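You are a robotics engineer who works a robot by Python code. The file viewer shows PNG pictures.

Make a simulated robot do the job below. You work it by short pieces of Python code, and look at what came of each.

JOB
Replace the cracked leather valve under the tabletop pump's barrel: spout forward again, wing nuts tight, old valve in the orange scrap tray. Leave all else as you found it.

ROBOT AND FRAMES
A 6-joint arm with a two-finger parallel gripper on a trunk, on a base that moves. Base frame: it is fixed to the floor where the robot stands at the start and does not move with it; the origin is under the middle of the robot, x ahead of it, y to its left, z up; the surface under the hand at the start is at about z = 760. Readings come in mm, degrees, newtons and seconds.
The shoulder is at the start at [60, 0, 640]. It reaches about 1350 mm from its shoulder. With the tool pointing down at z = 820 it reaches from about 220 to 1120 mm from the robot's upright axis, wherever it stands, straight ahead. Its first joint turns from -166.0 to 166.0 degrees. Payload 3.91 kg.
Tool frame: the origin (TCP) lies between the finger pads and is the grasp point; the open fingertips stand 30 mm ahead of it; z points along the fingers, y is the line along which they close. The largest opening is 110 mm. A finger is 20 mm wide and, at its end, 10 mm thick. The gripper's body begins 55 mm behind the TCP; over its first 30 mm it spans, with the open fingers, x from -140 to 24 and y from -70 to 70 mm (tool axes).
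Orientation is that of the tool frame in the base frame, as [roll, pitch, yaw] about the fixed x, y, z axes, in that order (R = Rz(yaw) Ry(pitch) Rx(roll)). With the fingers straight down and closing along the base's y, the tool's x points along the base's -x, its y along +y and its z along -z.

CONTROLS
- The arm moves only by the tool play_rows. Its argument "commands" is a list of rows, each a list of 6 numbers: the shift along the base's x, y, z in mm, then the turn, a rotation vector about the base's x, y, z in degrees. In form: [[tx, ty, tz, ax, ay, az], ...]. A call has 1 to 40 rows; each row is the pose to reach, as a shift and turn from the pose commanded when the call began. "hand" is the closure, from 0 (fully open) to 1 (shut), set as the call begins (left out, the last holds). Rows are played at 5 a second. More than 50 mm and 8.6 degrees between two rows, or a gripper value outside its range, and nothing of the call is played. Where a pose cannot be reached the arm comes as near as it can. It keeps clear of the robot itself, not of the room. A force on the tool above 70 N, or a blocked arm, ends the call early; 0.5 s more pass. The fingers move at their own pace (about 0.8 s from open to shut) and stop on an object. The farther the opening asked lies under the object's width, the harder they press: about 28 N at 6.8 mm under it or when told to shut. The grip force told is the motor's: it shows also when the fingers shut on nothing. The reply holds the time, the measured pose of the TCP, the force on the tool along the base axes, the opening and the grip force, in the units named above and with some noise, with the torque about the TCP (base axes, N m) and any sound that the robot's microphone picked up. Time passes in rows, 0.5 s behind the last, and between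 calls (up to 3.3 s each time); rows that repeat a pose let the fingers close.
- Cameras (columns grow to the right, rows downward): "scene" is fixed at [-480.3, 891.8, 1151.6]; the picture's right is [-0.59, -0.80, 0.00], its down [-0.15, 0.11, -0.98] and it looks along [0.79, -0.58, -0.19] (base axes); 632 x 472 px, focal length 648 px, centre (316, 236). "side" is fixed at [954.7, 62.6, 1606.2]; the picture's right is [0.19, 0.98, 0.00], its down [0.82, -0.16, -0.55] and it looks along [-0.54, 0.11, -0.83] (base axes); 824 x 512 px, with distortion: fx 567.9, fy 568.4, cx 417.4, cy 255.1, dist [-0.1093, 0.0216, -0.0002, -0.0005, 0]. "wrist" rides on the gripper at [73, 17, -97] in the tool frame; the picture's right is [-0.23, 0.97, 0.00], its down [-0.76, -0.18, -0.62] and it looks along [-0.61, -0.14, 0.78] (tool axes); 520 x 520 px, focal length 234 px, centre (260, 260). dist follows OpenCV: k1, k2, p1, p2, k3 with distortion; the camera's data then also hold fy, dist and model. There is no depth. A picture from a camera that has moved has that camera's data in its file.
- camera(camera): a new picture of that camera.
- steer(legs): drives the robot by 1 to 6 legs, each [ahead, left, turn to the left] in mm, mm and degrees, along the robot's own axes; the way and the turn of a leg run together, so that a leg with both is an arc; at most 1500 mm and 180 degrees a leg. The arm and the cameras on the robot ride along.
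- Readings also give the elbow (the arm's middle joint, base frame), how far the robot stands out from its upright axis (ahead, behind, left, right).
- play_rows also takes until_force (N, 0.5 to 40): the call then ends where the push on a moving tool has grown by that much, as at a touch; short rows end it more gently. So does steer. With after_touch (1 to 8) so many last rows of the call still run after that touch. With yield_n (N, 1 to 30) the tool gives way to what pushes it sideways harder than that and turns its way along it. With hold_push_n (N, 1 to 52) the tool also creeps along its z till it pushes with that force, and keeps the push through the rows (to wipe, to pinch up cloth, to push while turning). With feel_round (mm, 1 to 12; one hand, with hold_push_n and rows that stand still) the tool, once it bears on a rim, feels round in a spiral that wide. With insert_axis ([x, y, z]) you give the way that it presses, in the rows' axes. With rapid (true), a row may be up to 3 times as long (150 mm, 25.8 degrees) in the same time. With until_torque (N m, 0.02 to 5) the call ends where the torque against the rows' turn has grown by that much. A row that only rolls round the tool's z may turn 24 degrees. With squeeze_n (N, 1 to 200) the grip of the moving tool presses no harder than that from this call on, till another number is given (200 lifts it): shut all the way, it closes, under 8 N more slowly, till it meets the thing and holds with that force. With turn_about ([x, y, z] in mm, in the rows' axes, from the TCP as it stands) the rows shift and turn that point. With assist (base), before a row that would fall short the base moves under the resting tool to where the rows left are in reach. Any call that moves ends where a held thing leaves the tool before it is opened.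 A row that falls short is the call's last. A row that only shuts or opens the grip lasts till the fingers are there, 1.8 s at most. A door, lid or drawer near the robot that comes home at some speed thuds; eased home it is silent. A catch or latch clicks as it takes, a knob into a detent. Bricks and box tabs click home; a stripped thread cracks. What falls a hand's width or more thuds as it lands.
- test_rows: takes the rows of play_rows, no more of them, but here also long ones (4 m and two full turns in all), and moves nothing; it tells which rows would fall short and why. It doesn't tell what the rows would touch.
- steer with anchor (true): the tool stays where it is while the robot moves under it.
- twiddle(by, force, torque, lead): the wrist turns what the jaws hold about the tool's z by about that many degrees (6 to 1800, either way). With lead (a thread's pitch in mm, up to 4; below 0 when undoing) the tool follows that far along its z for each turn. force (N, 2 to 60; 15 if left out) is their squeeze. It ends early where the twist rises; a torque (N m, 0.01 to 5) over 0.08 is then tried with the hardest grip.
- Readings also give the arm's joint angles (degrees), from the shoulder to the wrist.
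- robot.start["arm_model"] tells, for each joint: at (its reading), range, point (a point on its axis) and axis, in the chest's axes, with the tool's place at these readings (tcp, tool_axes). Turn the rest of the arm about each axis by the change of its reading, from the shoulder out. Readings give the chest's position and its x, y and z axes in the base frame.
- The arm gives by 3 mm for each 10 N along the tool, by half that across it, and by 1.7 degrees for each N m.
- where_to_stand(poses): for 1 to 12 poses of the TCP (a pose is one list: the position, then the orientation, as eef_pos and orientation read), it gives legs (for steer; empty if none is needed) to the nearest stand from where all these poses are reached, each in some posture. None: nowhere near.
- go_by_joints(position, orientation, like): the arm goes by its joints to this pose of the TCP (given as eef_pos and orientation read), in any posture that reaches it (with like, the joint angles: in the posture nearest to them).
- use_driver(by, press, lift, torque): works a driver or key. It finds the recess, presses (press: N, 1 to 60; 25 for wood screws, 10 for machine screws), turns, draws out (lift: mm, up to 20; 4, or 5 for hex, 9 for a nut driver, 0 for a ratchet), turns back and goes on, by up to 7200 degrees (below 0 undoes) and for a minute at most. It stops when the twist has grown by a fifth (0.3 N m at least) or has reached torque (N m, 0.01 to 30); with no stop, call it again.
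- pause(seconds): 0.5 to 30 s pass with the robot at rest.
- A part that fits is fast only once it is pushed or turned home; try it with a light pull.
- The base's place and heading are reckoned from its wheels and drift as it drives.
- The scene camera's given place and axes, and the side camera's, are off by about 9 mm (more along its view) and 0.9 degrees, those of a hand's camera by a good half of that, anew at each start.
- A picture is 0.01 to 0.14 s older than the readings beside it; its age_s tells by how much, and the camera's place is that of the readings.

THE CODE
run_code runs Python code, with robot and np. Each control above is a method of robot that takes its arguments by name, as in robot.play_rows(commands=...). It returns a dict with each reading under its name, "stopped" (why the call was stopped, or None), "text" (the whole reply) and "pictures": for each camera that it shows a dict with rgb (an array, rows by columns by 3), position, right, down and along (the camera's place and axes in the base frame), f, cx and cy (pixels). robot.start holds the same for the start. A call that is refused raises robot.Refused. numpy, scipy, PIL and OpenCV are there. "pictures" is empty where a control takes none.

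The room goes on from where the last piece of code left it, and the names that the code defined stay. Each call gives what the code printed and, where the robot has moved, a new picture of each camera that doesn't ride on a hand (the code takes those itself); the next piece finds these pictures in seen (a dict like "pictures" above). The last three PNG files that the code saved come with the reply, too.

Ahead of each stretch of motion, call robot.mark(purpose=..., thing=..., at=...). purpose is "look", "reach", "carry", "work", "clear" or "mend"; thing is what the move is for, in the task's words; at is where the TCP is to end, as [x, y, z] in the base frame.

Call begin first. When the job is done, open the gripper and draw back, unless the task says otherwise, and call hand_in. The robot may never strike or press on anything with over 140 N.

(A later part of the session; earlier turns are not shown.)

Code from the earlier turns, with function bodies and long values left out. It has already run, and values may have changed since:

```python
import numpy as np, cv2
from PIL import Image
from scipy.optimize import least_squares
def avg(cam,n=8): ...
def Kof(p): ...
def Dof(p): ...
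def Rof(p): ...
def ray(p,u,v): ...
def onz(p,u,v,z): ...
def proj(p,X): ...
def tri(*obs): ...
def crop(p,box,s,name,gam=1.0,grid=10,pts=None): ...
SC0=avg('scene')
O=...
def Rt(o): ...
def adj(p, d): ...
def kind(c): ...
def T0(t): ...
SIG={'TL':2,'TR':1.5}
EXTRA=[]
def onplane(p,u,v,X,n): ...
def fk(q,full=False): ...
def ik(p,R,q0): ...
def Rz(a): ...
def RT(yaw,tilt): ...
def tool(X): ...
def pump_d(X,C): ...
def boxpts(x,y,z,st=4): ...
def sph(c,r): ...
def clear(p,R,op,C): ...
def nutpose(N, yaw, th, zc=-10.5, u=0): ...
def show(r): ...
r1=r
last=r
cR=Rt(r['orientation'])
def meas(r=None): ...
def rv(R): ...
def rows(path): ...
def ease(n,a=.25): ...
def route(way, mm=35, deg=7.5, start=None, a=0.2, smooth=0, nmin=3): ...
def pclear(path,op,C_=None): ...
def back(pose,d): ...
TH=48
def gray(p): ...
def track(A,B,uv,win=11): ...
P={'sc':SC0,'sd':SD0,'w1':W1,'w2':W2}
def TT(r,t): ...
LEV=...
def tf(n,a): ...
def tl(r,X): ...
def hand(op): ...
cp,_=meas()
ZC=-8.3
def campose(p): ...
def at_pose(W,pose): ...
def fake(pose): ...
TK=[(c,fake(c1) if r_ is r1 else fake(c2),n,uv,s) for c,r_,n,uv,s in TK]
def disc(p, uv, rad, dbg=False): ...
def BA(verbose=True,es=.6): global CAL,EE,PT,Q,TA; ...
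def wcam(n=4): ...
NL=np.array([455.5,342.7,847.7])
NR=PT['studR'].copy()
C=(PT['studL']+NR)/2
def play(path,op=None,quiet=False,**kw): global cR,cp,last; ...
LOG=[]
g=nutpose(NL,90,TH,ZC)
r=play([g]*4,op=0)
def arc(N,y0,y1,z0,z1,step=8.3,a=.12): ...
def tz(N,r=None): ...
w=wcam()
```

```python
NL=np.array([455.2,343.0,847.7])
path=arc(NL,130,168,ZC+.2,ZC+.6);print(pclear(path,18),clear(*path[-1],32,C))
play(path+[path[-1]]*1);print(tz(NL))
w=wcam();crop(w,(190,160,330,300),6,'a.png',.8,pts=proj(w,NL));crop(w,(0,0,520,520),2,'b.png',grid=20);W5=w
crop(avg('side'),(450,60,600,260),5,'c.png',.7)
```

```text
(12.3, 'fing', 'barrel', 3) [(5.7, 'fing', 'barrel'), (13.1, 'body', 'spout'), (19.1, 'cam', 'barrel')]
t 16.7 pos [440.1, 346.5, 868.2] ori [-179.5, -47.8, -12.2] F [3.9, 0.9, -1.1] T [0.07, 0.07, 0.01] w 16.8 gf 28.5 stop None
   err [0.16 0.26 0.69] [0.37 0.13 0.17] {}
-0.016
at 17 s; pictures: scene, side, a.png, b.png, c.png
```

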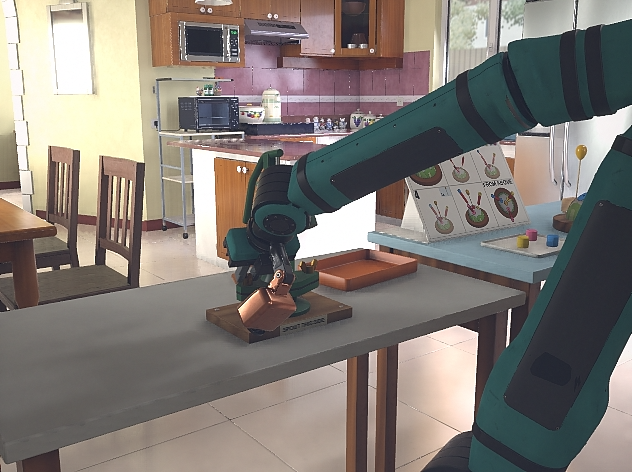

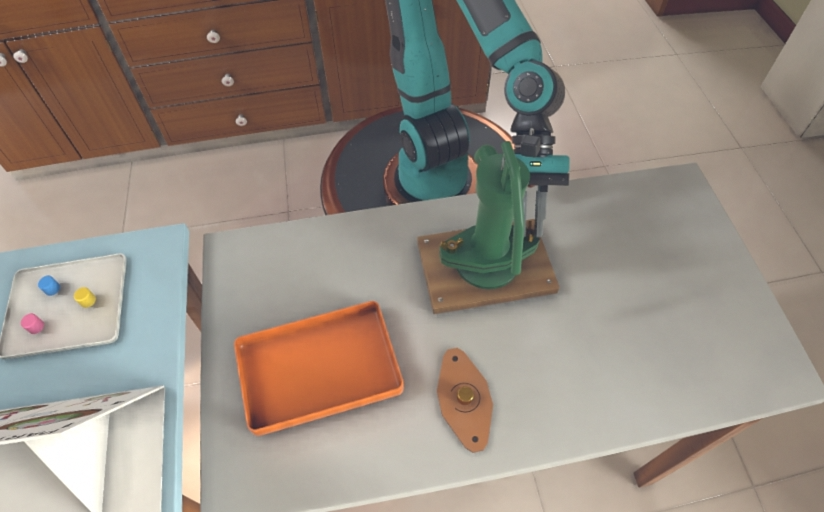

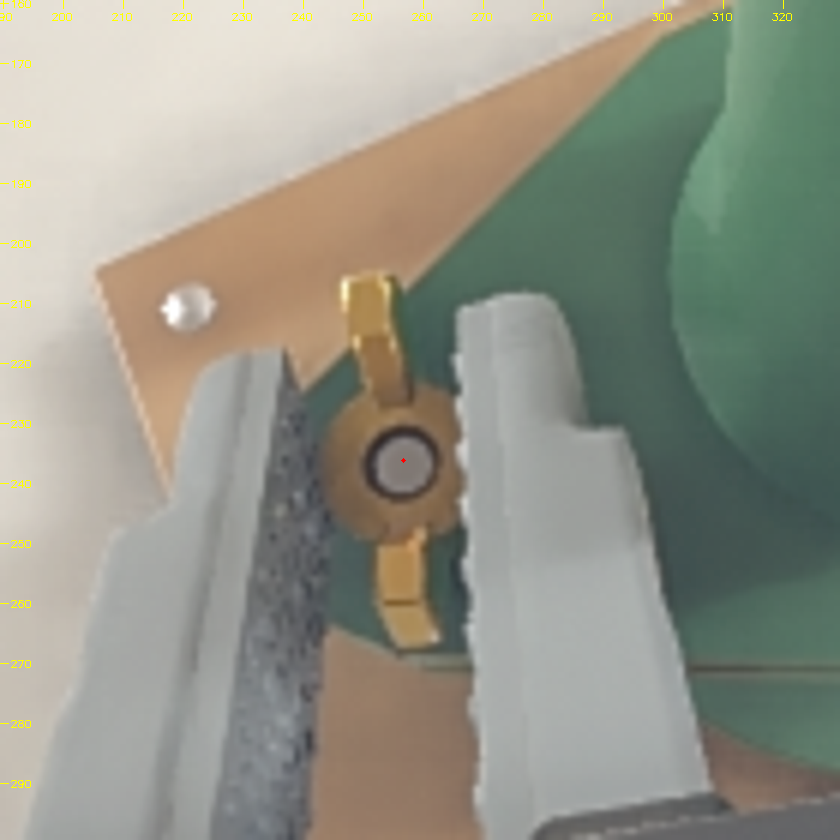

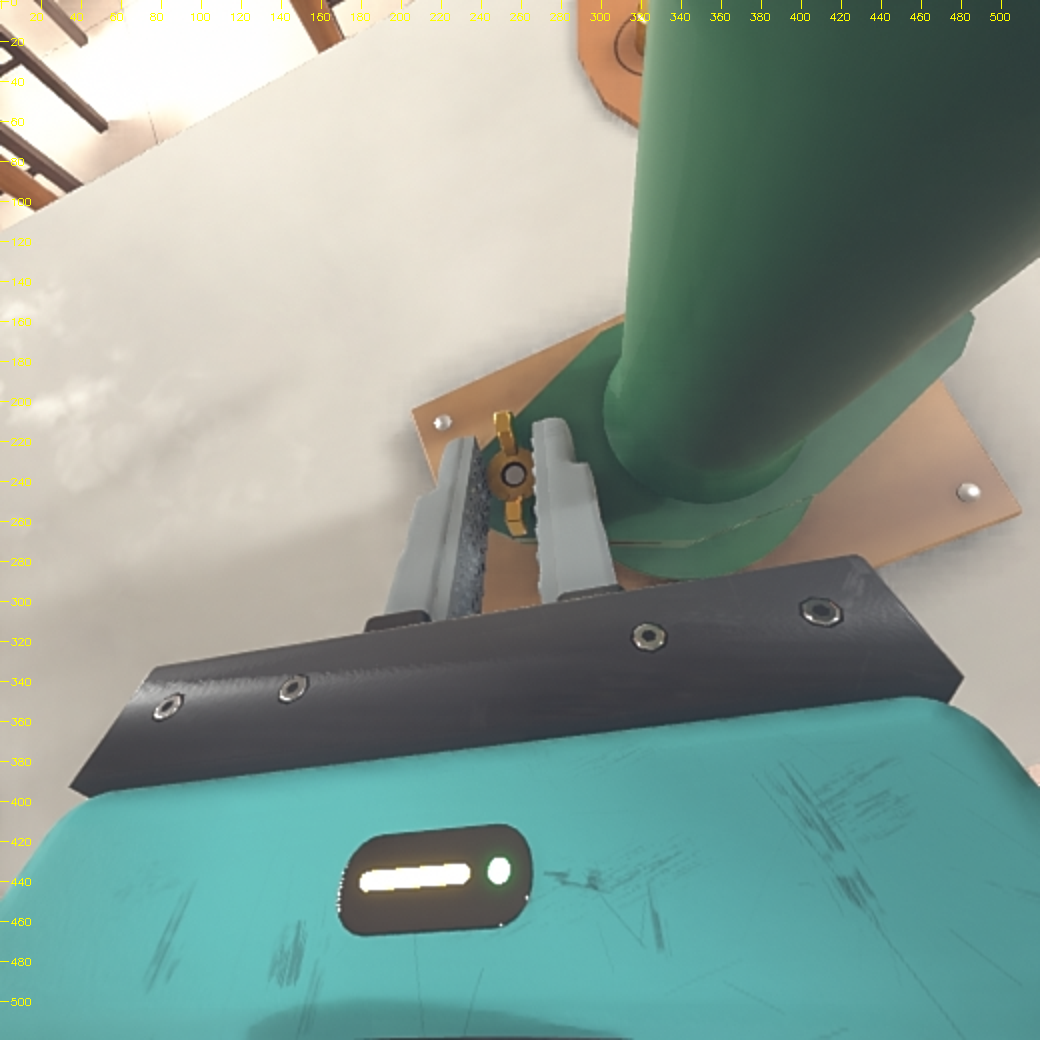

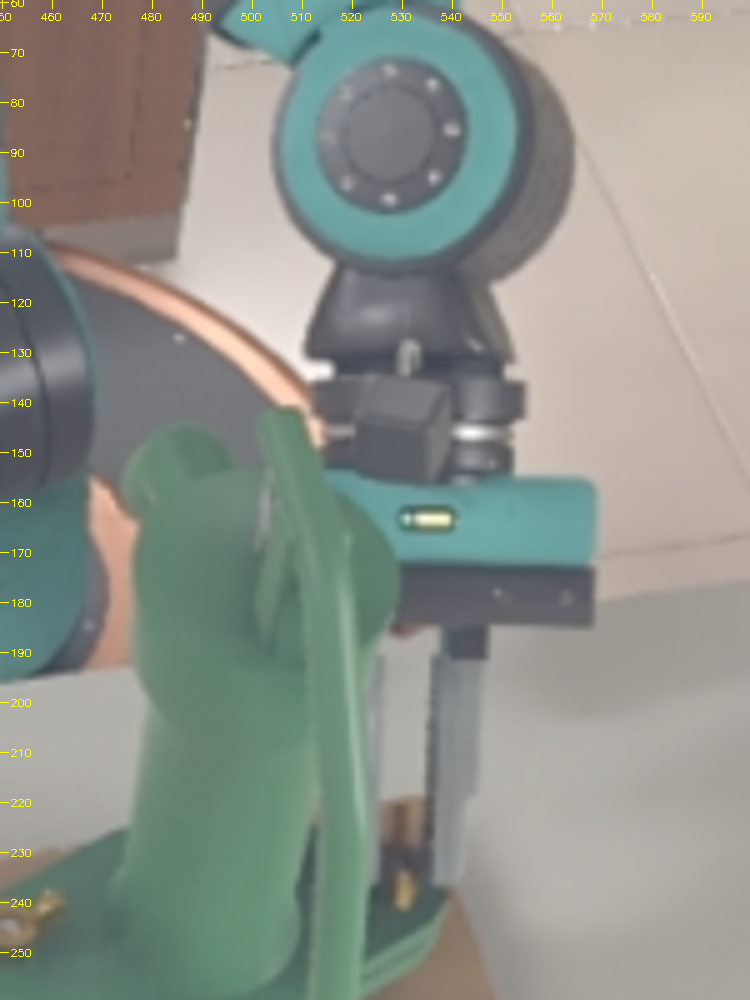

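```python
def nut_d(pose,op,N,ang,h):
    X=(pose[0]+hand(op)['fing']@pose[1].T-N-[0,0,h])@Rz(ang)
    d=np.abs(X-[0,0,2])-[20.5,3,11];w_=np.linalg.norm(np.maximum(d,0),axis=1)+np.minimum(d.max(1),0)
    hb=np.hypot(np.maximum(np.hypot(X[:,0],X[:,1])-9,0),np.maximum(X[:,2],0))
    return min(w_.min(),hb.min())
def swing(N,y0,y1,z0,z1,up=30):
    n=2
    while np.diff(np.r_[0,ease(n,.14)]).max()*abs(y1-y0)>8.4: n+=1
    s=np.r_[0,ease(n,.14),1];lift=np.ones(len(s));lift[:5]=[0,.2,.55,.85,1];lift[-5:]=[1,.85,.5,.18,0];out=[]
    for si,l in zip(s,lift):
        y=y0+si*(y1-y0);p,R=nutpose(N,y,TH,z0+si*(z1-z0));out.append((p-l*up*RT(y,25)[:,2],R))
    out[0]=(cp.copy(),cR.copy());return out
path=swing(NL,168,6,ZC+.6,ZC+.3)
print(len(path),pclear(path,30),[round(nut_d(q,30,NL,165,.6),1) for q in path]);t=robot.test_rows(commands=rows(path));print(t['text'])
if pclear(path,30)[0]>4 and min(nut_d(q,30,NL,165,.6) for q in path)>1.5 and 'every row' in t['text']:
    play(path,op=30)
    w=wcam();crop(w,(190,160,330,300),6,'a.png',.8,pts=proj(w,NL));crop(w,(0,0,520,520),2,'b.png',grid=20);W6=w
    SC6=avg('scene');crop(SC6,(180,150,330,320),6,'c.png',.6)
```

```text
24 (6.6, 'fing', 'barrel', 0) [np.float64(6.0), np.float64(6.0), np.float64(10.0), np.float64(9.5), np.float64(8.8), np.float64(7.1), np.float64(6.0), np.float64(5.8), np.float64(5.8), np.float64(5.9), np.float64(6.8), np.float64(8.0), np.float64(10.1), np.float64(9.9), np.float64(7.9), np.float64(6.7), np.float64(5.7), np.float64(5.6), np.float64(5.6), np.float64(5.8), np.float64(5.2), np.float64(4.4), np.float64(4.9), np.float64(5.0)]
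every row is in reach
t 22.3 pos [470.0, 345.1, 867.3] ori [-179.7, -48.2, -174.0] F [-0.1, 0.7, 0.7] T [0.02, 0.01, -0.02] w 29.8 gf 0.0 stop None
   err [-0.72  0.47  0.09] [-0.22  0.18  0.22] {}
at 22 s; pictures: scene, side, a.png, b.png, c.png
```

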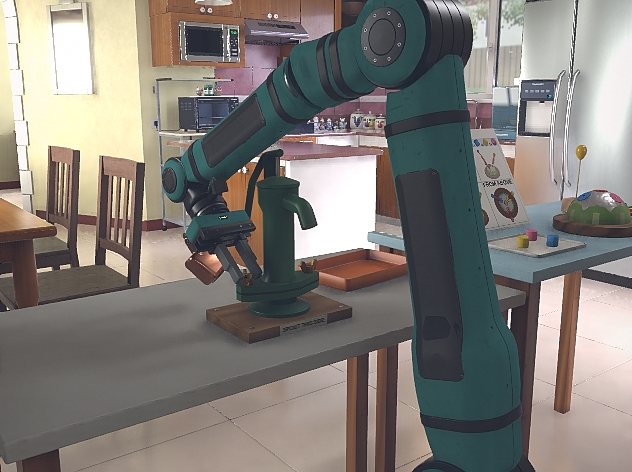

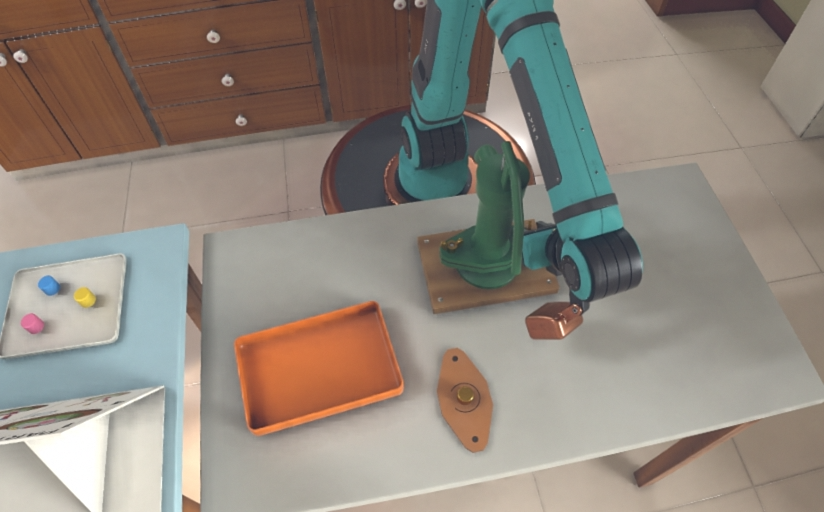

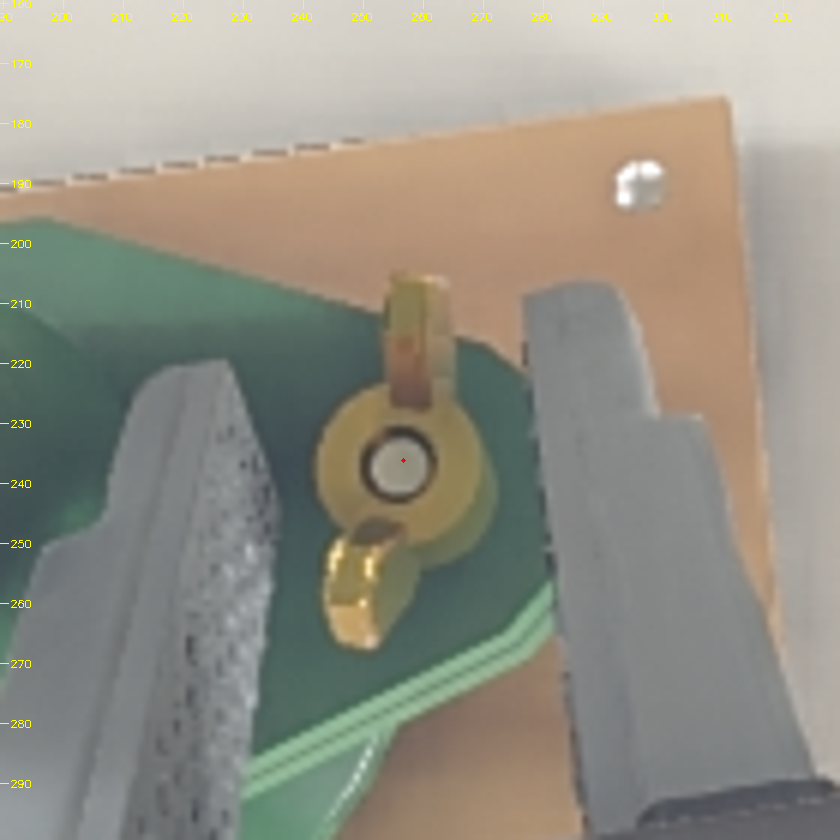

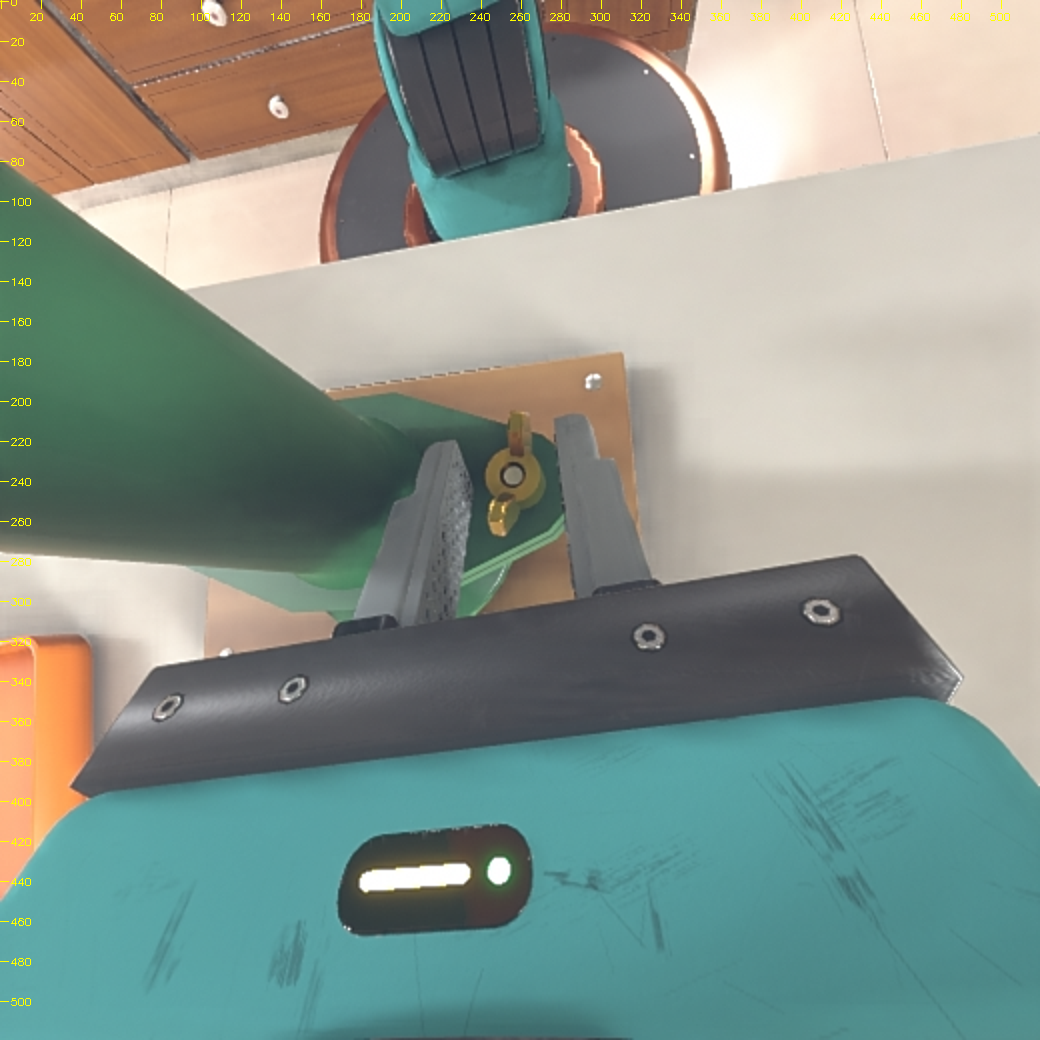

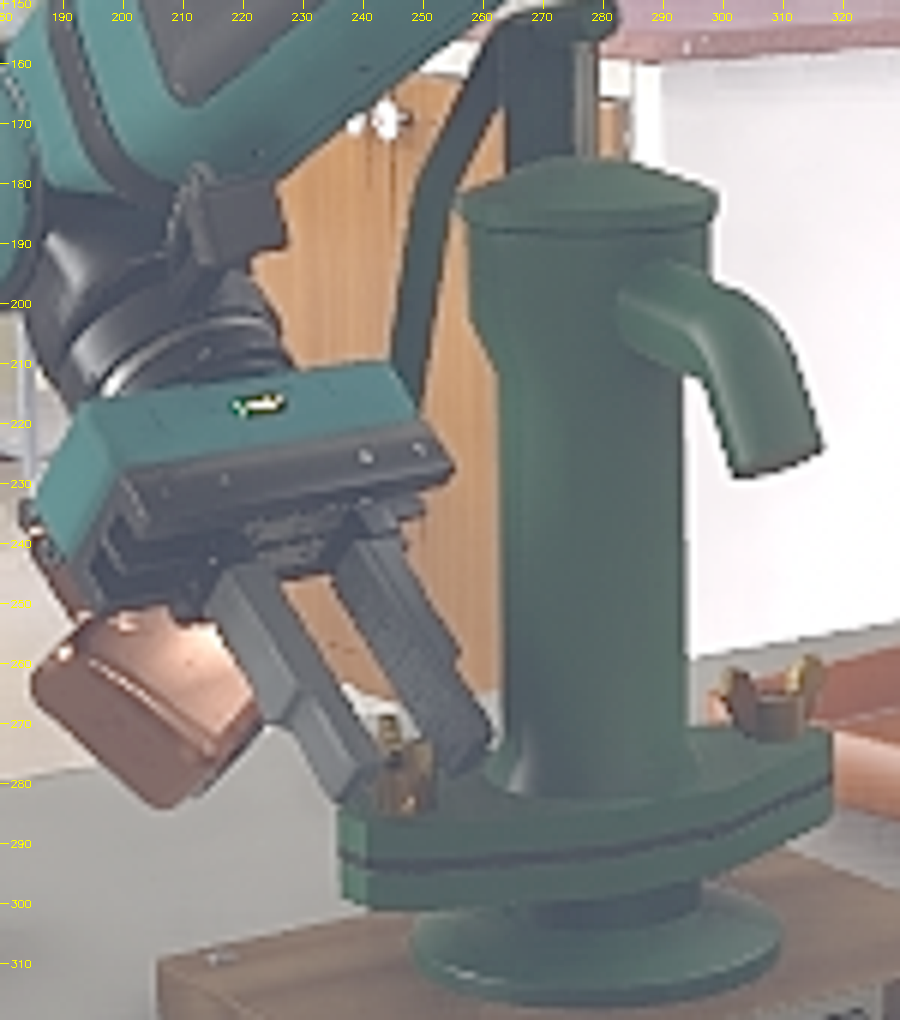

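```python
path=[(cp.copy(),cR.copy())]+arc(NL,6,170,ZC+.3,ZC+1.8);path+=[path[-1]]*2
print(len(path),pclear(path,18))
r=play(path,op=0);print(tz(NL))
w=wcam();W7=w;crop(w,(190,160,330,300),6,'a.png',.8,pts=proj(w,NL))
crop(avg('side'),(500,200,560,260),12,'c.png',.7)
```

```text
25 (10.4, 'body', 'spout', 22)
t 27.7 pos [439.4, 346.8, 869.6] ori [-180.0, -47.9, -10.1] F [1.4, -1.5, -5.3] T [0.0, -0.06, -0.07] w 16.0 gf 27.5 stop None
   err [-0.43  1.09  0.89] [ 0.02  0.1  -0.1 ] {'mean force': [1.21, -1.51, -4.46]}
-0.051
at 28 s; pictures: scene, side, a.png, c.png
```

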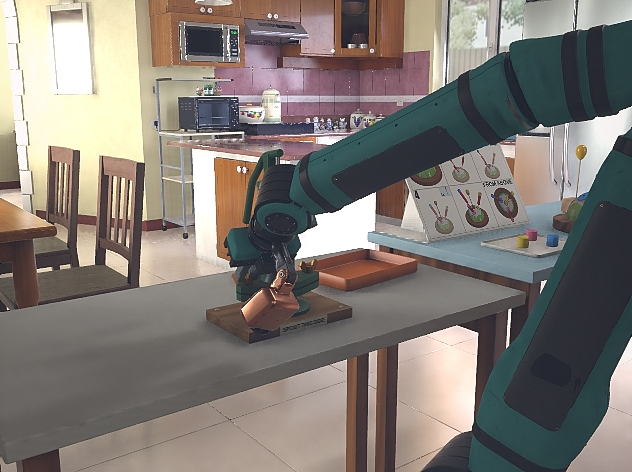

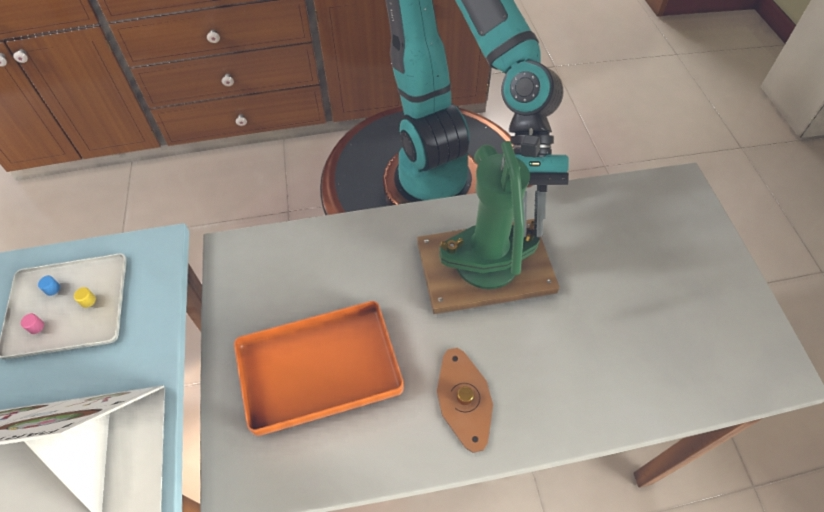

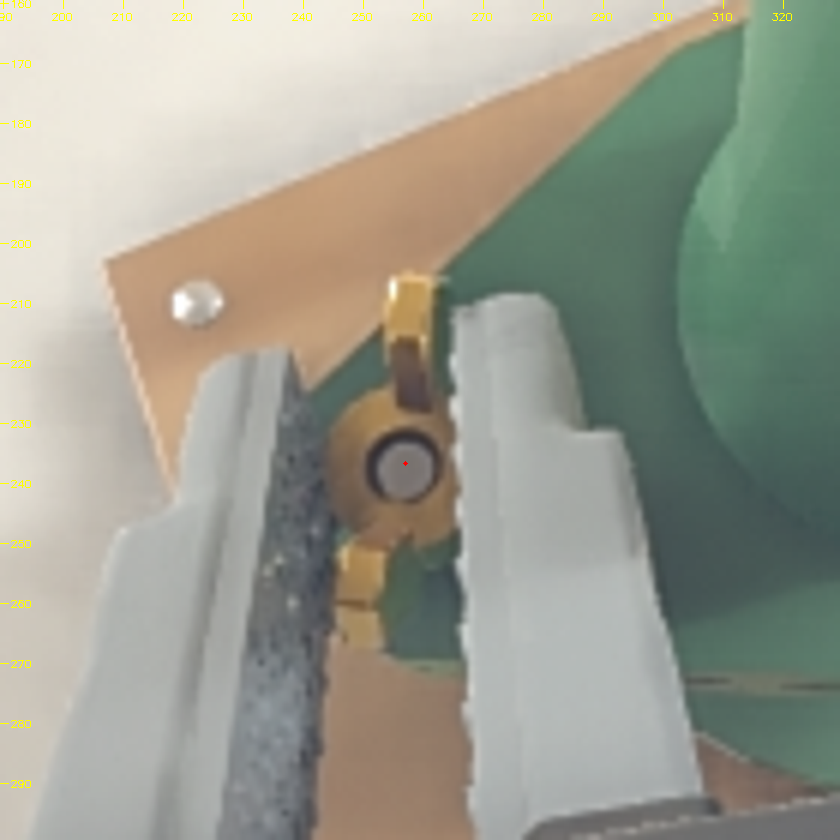

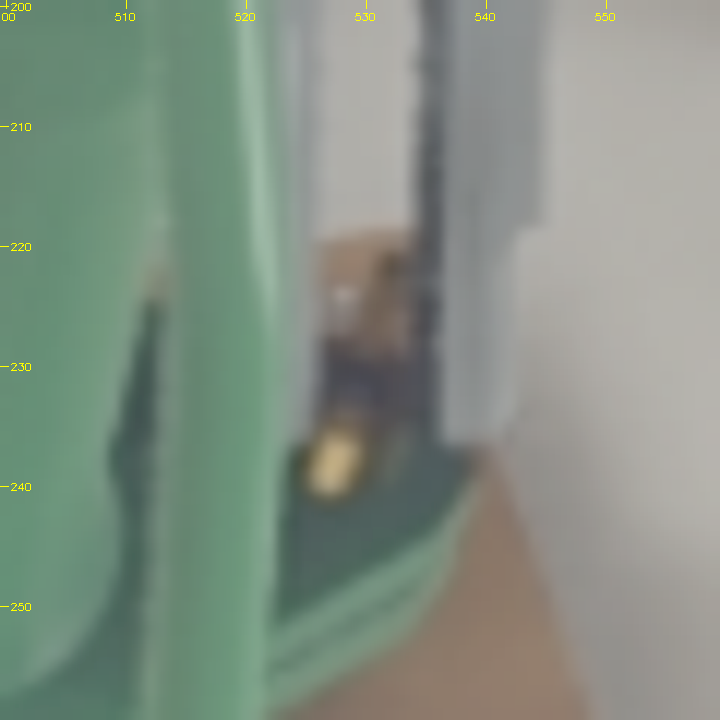

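```python
def tile(ims,name,box=(215,190,300,285),s=5,gam=.8):
    out=[cv2.resize(p['rgb'][box[1]:box[3],box[0]:box[2]],None,fx=s,fy=s,interpolation=cv2.INTER_CUBIC) for p in ims]
    n=min(4,len(out))
    while len(out)%n: out.append(out[0]*0)
    im=np.vstack([np.hstack(out[i:i+n]) for i in range(0,len(out),n)])
    Image.fromarray((255*(im/255.)**gam).astype(np.uint8)).save(name)
path=swing(NL,170,4,ZC+1.8,ZC+.7)
print(pclear(path,34),[round(float(nut_d(q,34,NL,150,1)),1) for q in path])
play(path,op=34);wa=wcam();SC7=avg('scene')
path=[(cp.copy(),cR.copy())]+arc(NL,4,170,ZC+.7,ZC+2.2);path+=[path[-1]]
r=play(path,op=0);print(tz(NL));wb=wcam()
tile([wa,wb],'a.png',s=6);tile([SC0,SC6,SC7],'b.png',(230,255,270,295),10,.6)
```

```text
(4.6, 'fing', 'barrel', 23) [7.2, 8.0, 10.6, 13.4, 14.5, 12.6, 10.5, 8.4, 6.8, 6.3, 6.2, 6.2, 7.1, 8.8, 10.9, 9.7, 7.6, 6.1, 5.8, 5.7, 2.9, 2.7, 3.1, 3.1]
t 33.6 pos [469.1, 346.1, 868.4] ori [-179.8, -48.1, -176.0] F [0.1, -0.1, -0.3] T [0.03, 0.01, 0.02] w 33.8 gf 0.0 stop None
   err [-1.67  2.01  0.79] [-0.14  0.09  0.15] {}
t 39.0 pos [439.0, 345.8, 869.7] ori [-179.7, -47.9, -10.1] F [6.8, -0.6, 0.1] T [-0.08, -0.03, -0.04] w 15.9 gf 27.9 stop None
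   err [-0.83  0.09  0.59] [0.22 0.06 0.12] {}
-0.049
at 39 s; pictures: scene, side, a.png, b.png
```

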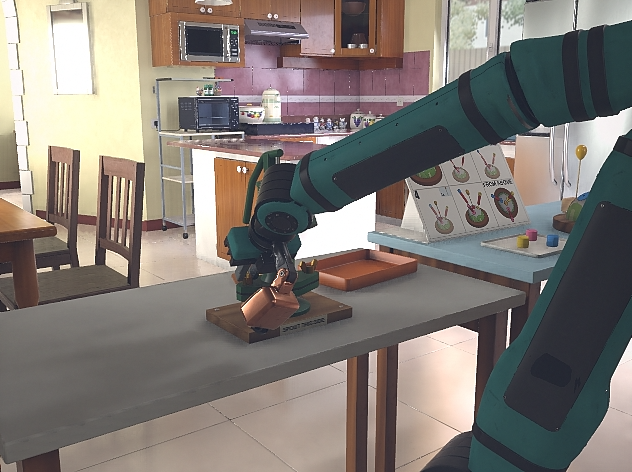

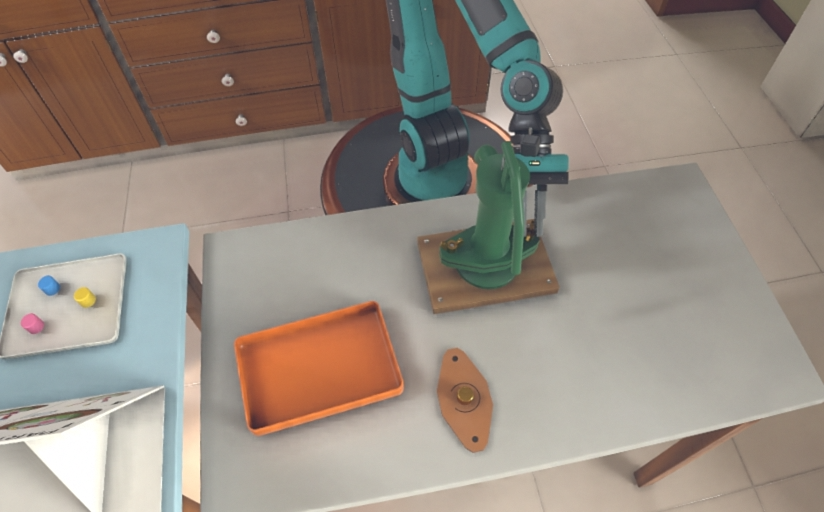

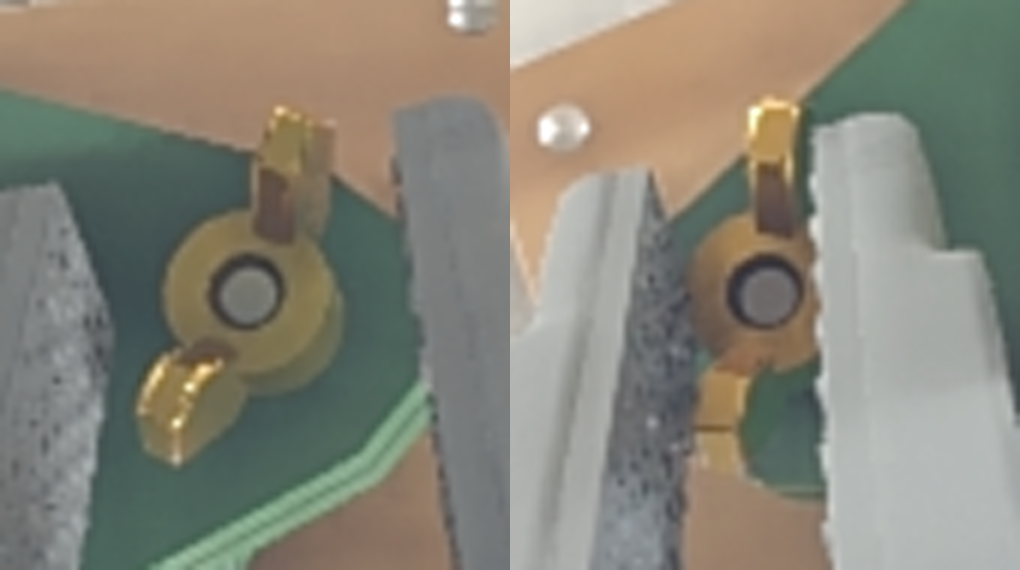

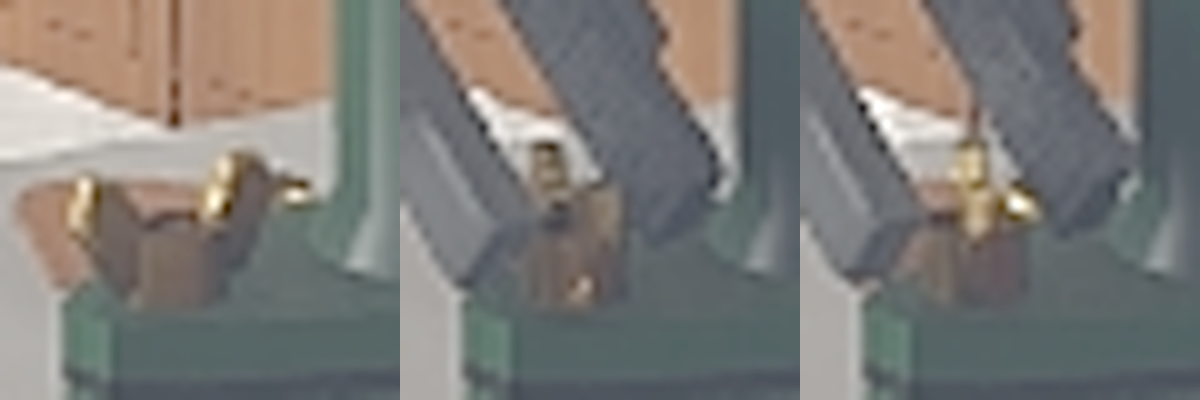

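```python
NL=np.array([455.5,342.9,847.7])
r=play([nutpose(NL,170,TH,ZC+3.7)]*2);wb=wcam();tile([wb],'a.png',s=6)
```

```text
t 39.5 pos [438.9, 345.8, 869.7] ori [-179.7, -47.9, -10.1] F [5.0, -1.0, -1.6] T [-0.08, 0.0, 0.0] w 15.8 gf 27.8 stop None
   err [-1.23  0.19 -0.91] [0.22 0.06 0.12] {}
at 40 s; pictures: scene, side, a.png
```

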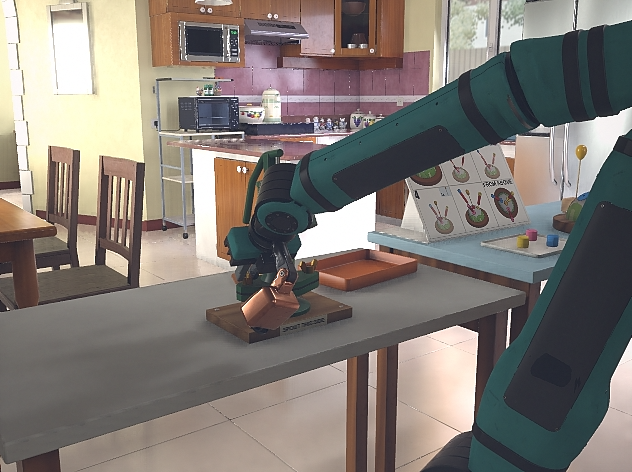

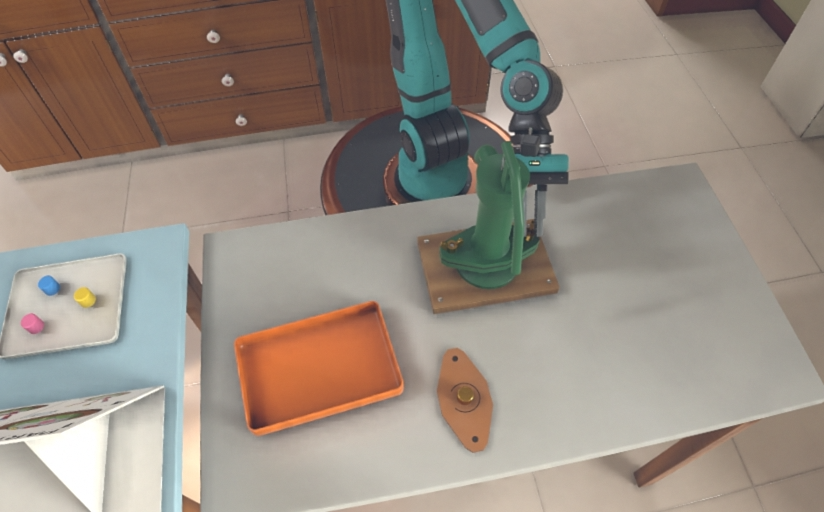

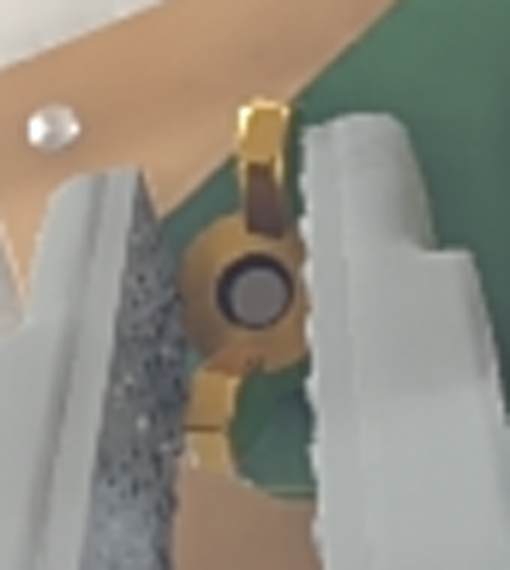

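```python
r=robot.pause(seconds=.5);print(r['text']);wc=wcam();tile([wb,wc],'a.png',s=6)
```

```text
time: 40.0
eef_pos: [438.9, 345.8, 869.7]
orientation: [-179.6, -48.0, -10.2]
contact_force: [5.2, -1.2, -2.5]
mean force: [5.03, 0.07, -2.98]
wrist_torque: [-0.05, -0.09, -0.02]
grip_width: 15.9
gripper_force: 29.1
joint angles: [-17.7, -25.6, 0.0, 140.2, -45.9, 28.5, -118.3]
elbow: [-203.1, 214.2, 1193.9]
robot x, y, heading: [-58.3, 278.9, 0.1]
stands out: [531.0, 305.0, 305.0, 305.0]
chest position: [1.0, 280.7, 639.7]
chest axes: [[1.0, 0.0002, -0.0015], [-0.0002, 1.0, 0.0001], [0.0015, -0.0001, 1.0]]
at 40 s; pictures: scene, side, a.png
```

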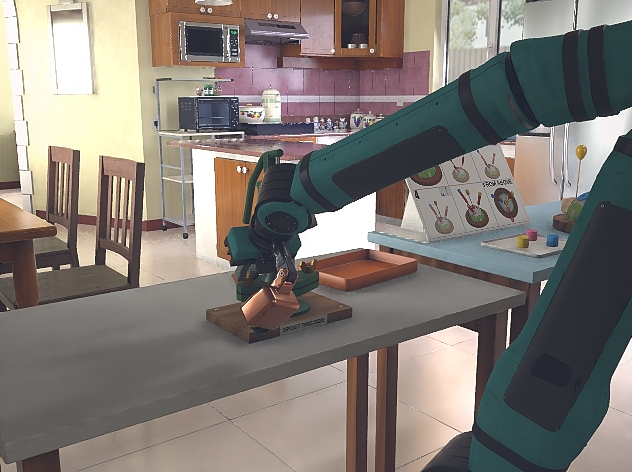

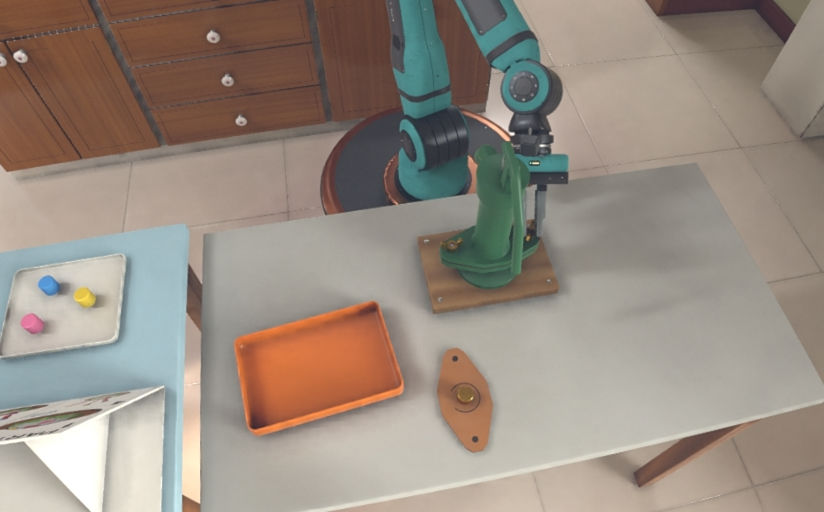

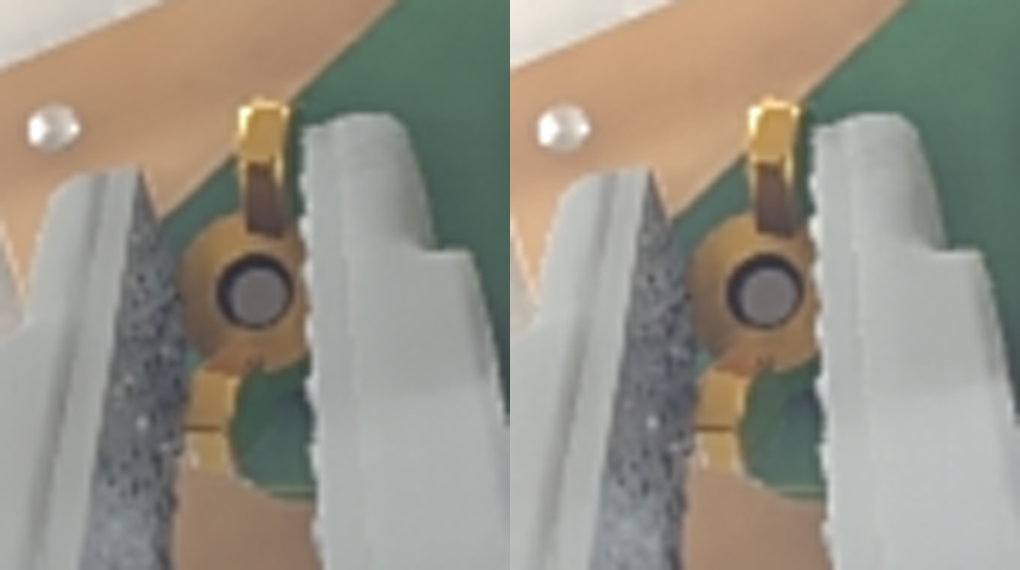

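```python
def undo_stroke(N,y0,y1,h,rise=.7,pull=3.3):
    path=arc(N,y0,y1,ZC+h,ZC+h+rise);path.append(path[-1])
    for i,f in zip((-5,-4,-3,-2,-1),(.25,.5,.8,1,1)): path[i]=(path[i][0]+[0,0,pull*f],path[i][1])
    z0=last['eef_pos'][2]
    r=play([(cp.copy(),cR.copy())]+path,op=0);print('   tz',tz(N),'dz',round(r['eef_pos'][2]-z0,1))
    return r
h=1.5;nst=3;ims=[];scs=[]
for k in range(3):
    r=play(swing(NL,170,4,ZC+h+2,ZC+h),op=34,quiet=True);ims.append(wcam());scs.append(avg('scene'))
    if r['stopped'] or np.linalg.norm(r['contact_force'])>4: show(r);break
    r=undo_stroke(NL,4,170,h);ims.append(wcam());h+=.7;nst+=1
    if r['stopped'] or r['contact_force'][2]>-2.5: break
print(nst,h)
tile(ims,'a.png',s=4);tile([SC0]+scs,'b.png',(230,255,270,295),8,.6)
```

```text
t 51.4 pos [440.7, 344.4, 869.9] ori [-179.9, -47.6, -10.1] F [0.3, -1.7, -9.2] T [0.01, 0.04, -0.07] w 15.7 gf 28.0 stop None
   err [ 0.57 -1.21 -2.51] [ 0.14  0.38 -0.03] {}
   tz -0.045 dz -0.7
t 63.1 pos [439.3, 346.1, 871.3] ori [-179.9, -47.8, -10.2] F [2.6, -3.7, -7.0] T [-0.08, -0.05, -0.07] w 16.3 gf 28.0 stop None
   err [-0.83  0.49 -1.81] [ 0.1   0.19 -0.13] {}
   tz -0.02 dz -1.0
t 74.9 pos [438.5, 346.2, 873.8] ori [179.8, -47.3, -9.9] F [-1.9, -1.7, -9.7] T [-0.03, 0.14, -0.03] w 16.0 gf 27.8 stop None
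   err [-1.63  0.59 -0.01] [-0.01  0.71 -0.05] {}
   tz 0.001 dz 1.8
6 3.6000000000000005
at 75 s; pictures: scene, side, a.png, b.png
```

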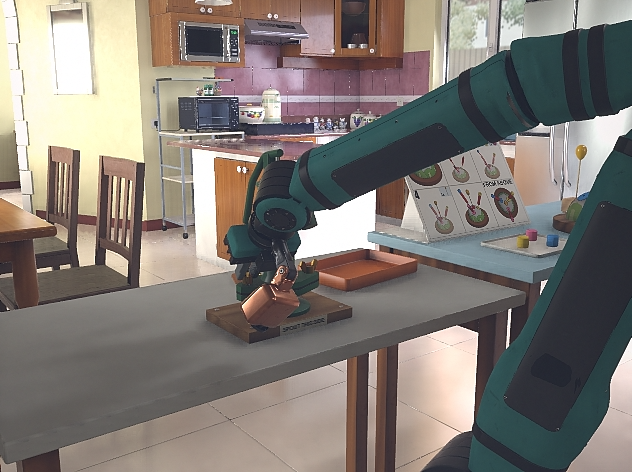

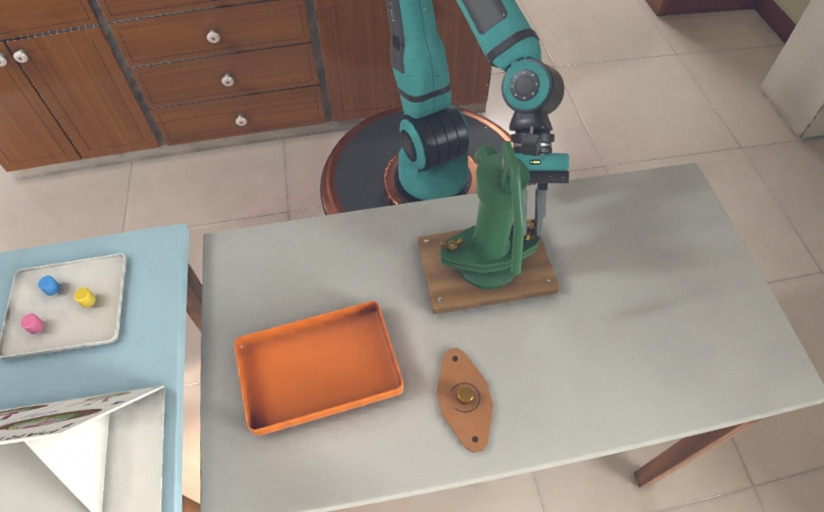

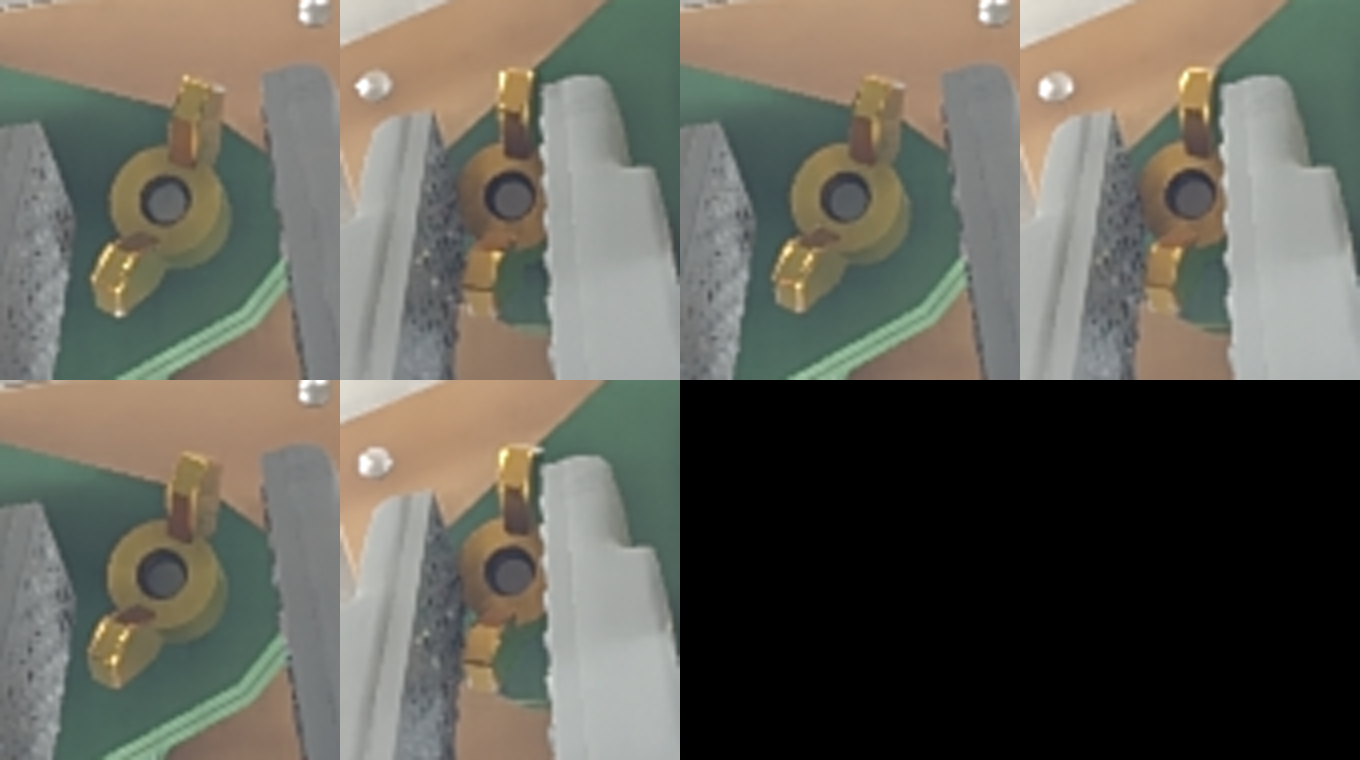

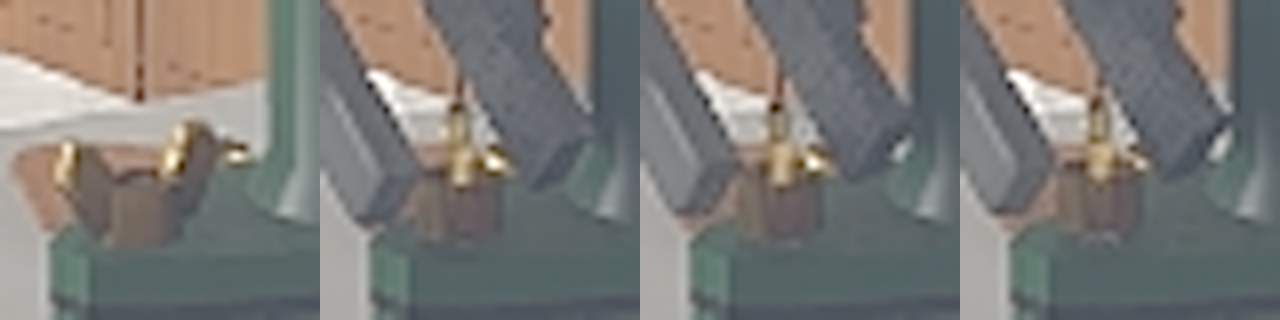

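```python
h=3.3;ims=[];scs=[]
for k in range(4):
    r=play(swing(NL,170,4,ZC+h+2,ZC+h),op=34,quiet=True);ims.append(wcam());scs.append(avg('scene'))
    if r['stopped'] or np.linalg.norm(r['contact_force'])>4: show(r);break
    r=undo_stroke(NL,4,170,h,.6,3);ims.append(wcam());h+=.6;nst+=1
    if r['stopped'] or r['contact_force'][2]>-3: break
print(nst,h)
tile(ims,'a.png',s=4);tile(scs,'b.png',(230,255,270,295),8,.6)
```

```text
t 86.5 pos [440.3, 346.0, 873.7] ori [-180.0, -47.5, -9.9] F [-2.1, -1.6, -6.9] T [0.0, 0.1, -0.08] w 15.9 gf 28.2 stop None
   err [ 0.17  0.39 -0.11] [0.09 0.49 0.1 ] {}
   tz -0.05 dz 1.7
t 98.1 pos [439.4, 346.1, 874.6] ori [-179.9, -47.8, -10.1] F [5.1, -0.8, -4.4] T [0.01, -0.08, -0.01] w 15.9 gf 28.1 stop None
   err [-0.73  0.49  0.19] [ 0.1   0.19 -0.03] {}
   tz -0.012 dz 1.0
t 110.0 pos [438.1, 346.7, 876.4] ori [179.6, -47.9, -9.7] F [1.5, -1.7, -0.8] T [-0.08, -0.03, 0.0] w 15.8 gf 28.4 stop None
   err [-2.03  1.09  1.39] [-0.25  0.14  0.  ] {}
   tz 0.022 dz 2.2
9 5.1
at 110 s; pictures: scene, side, a.png, b.png
```

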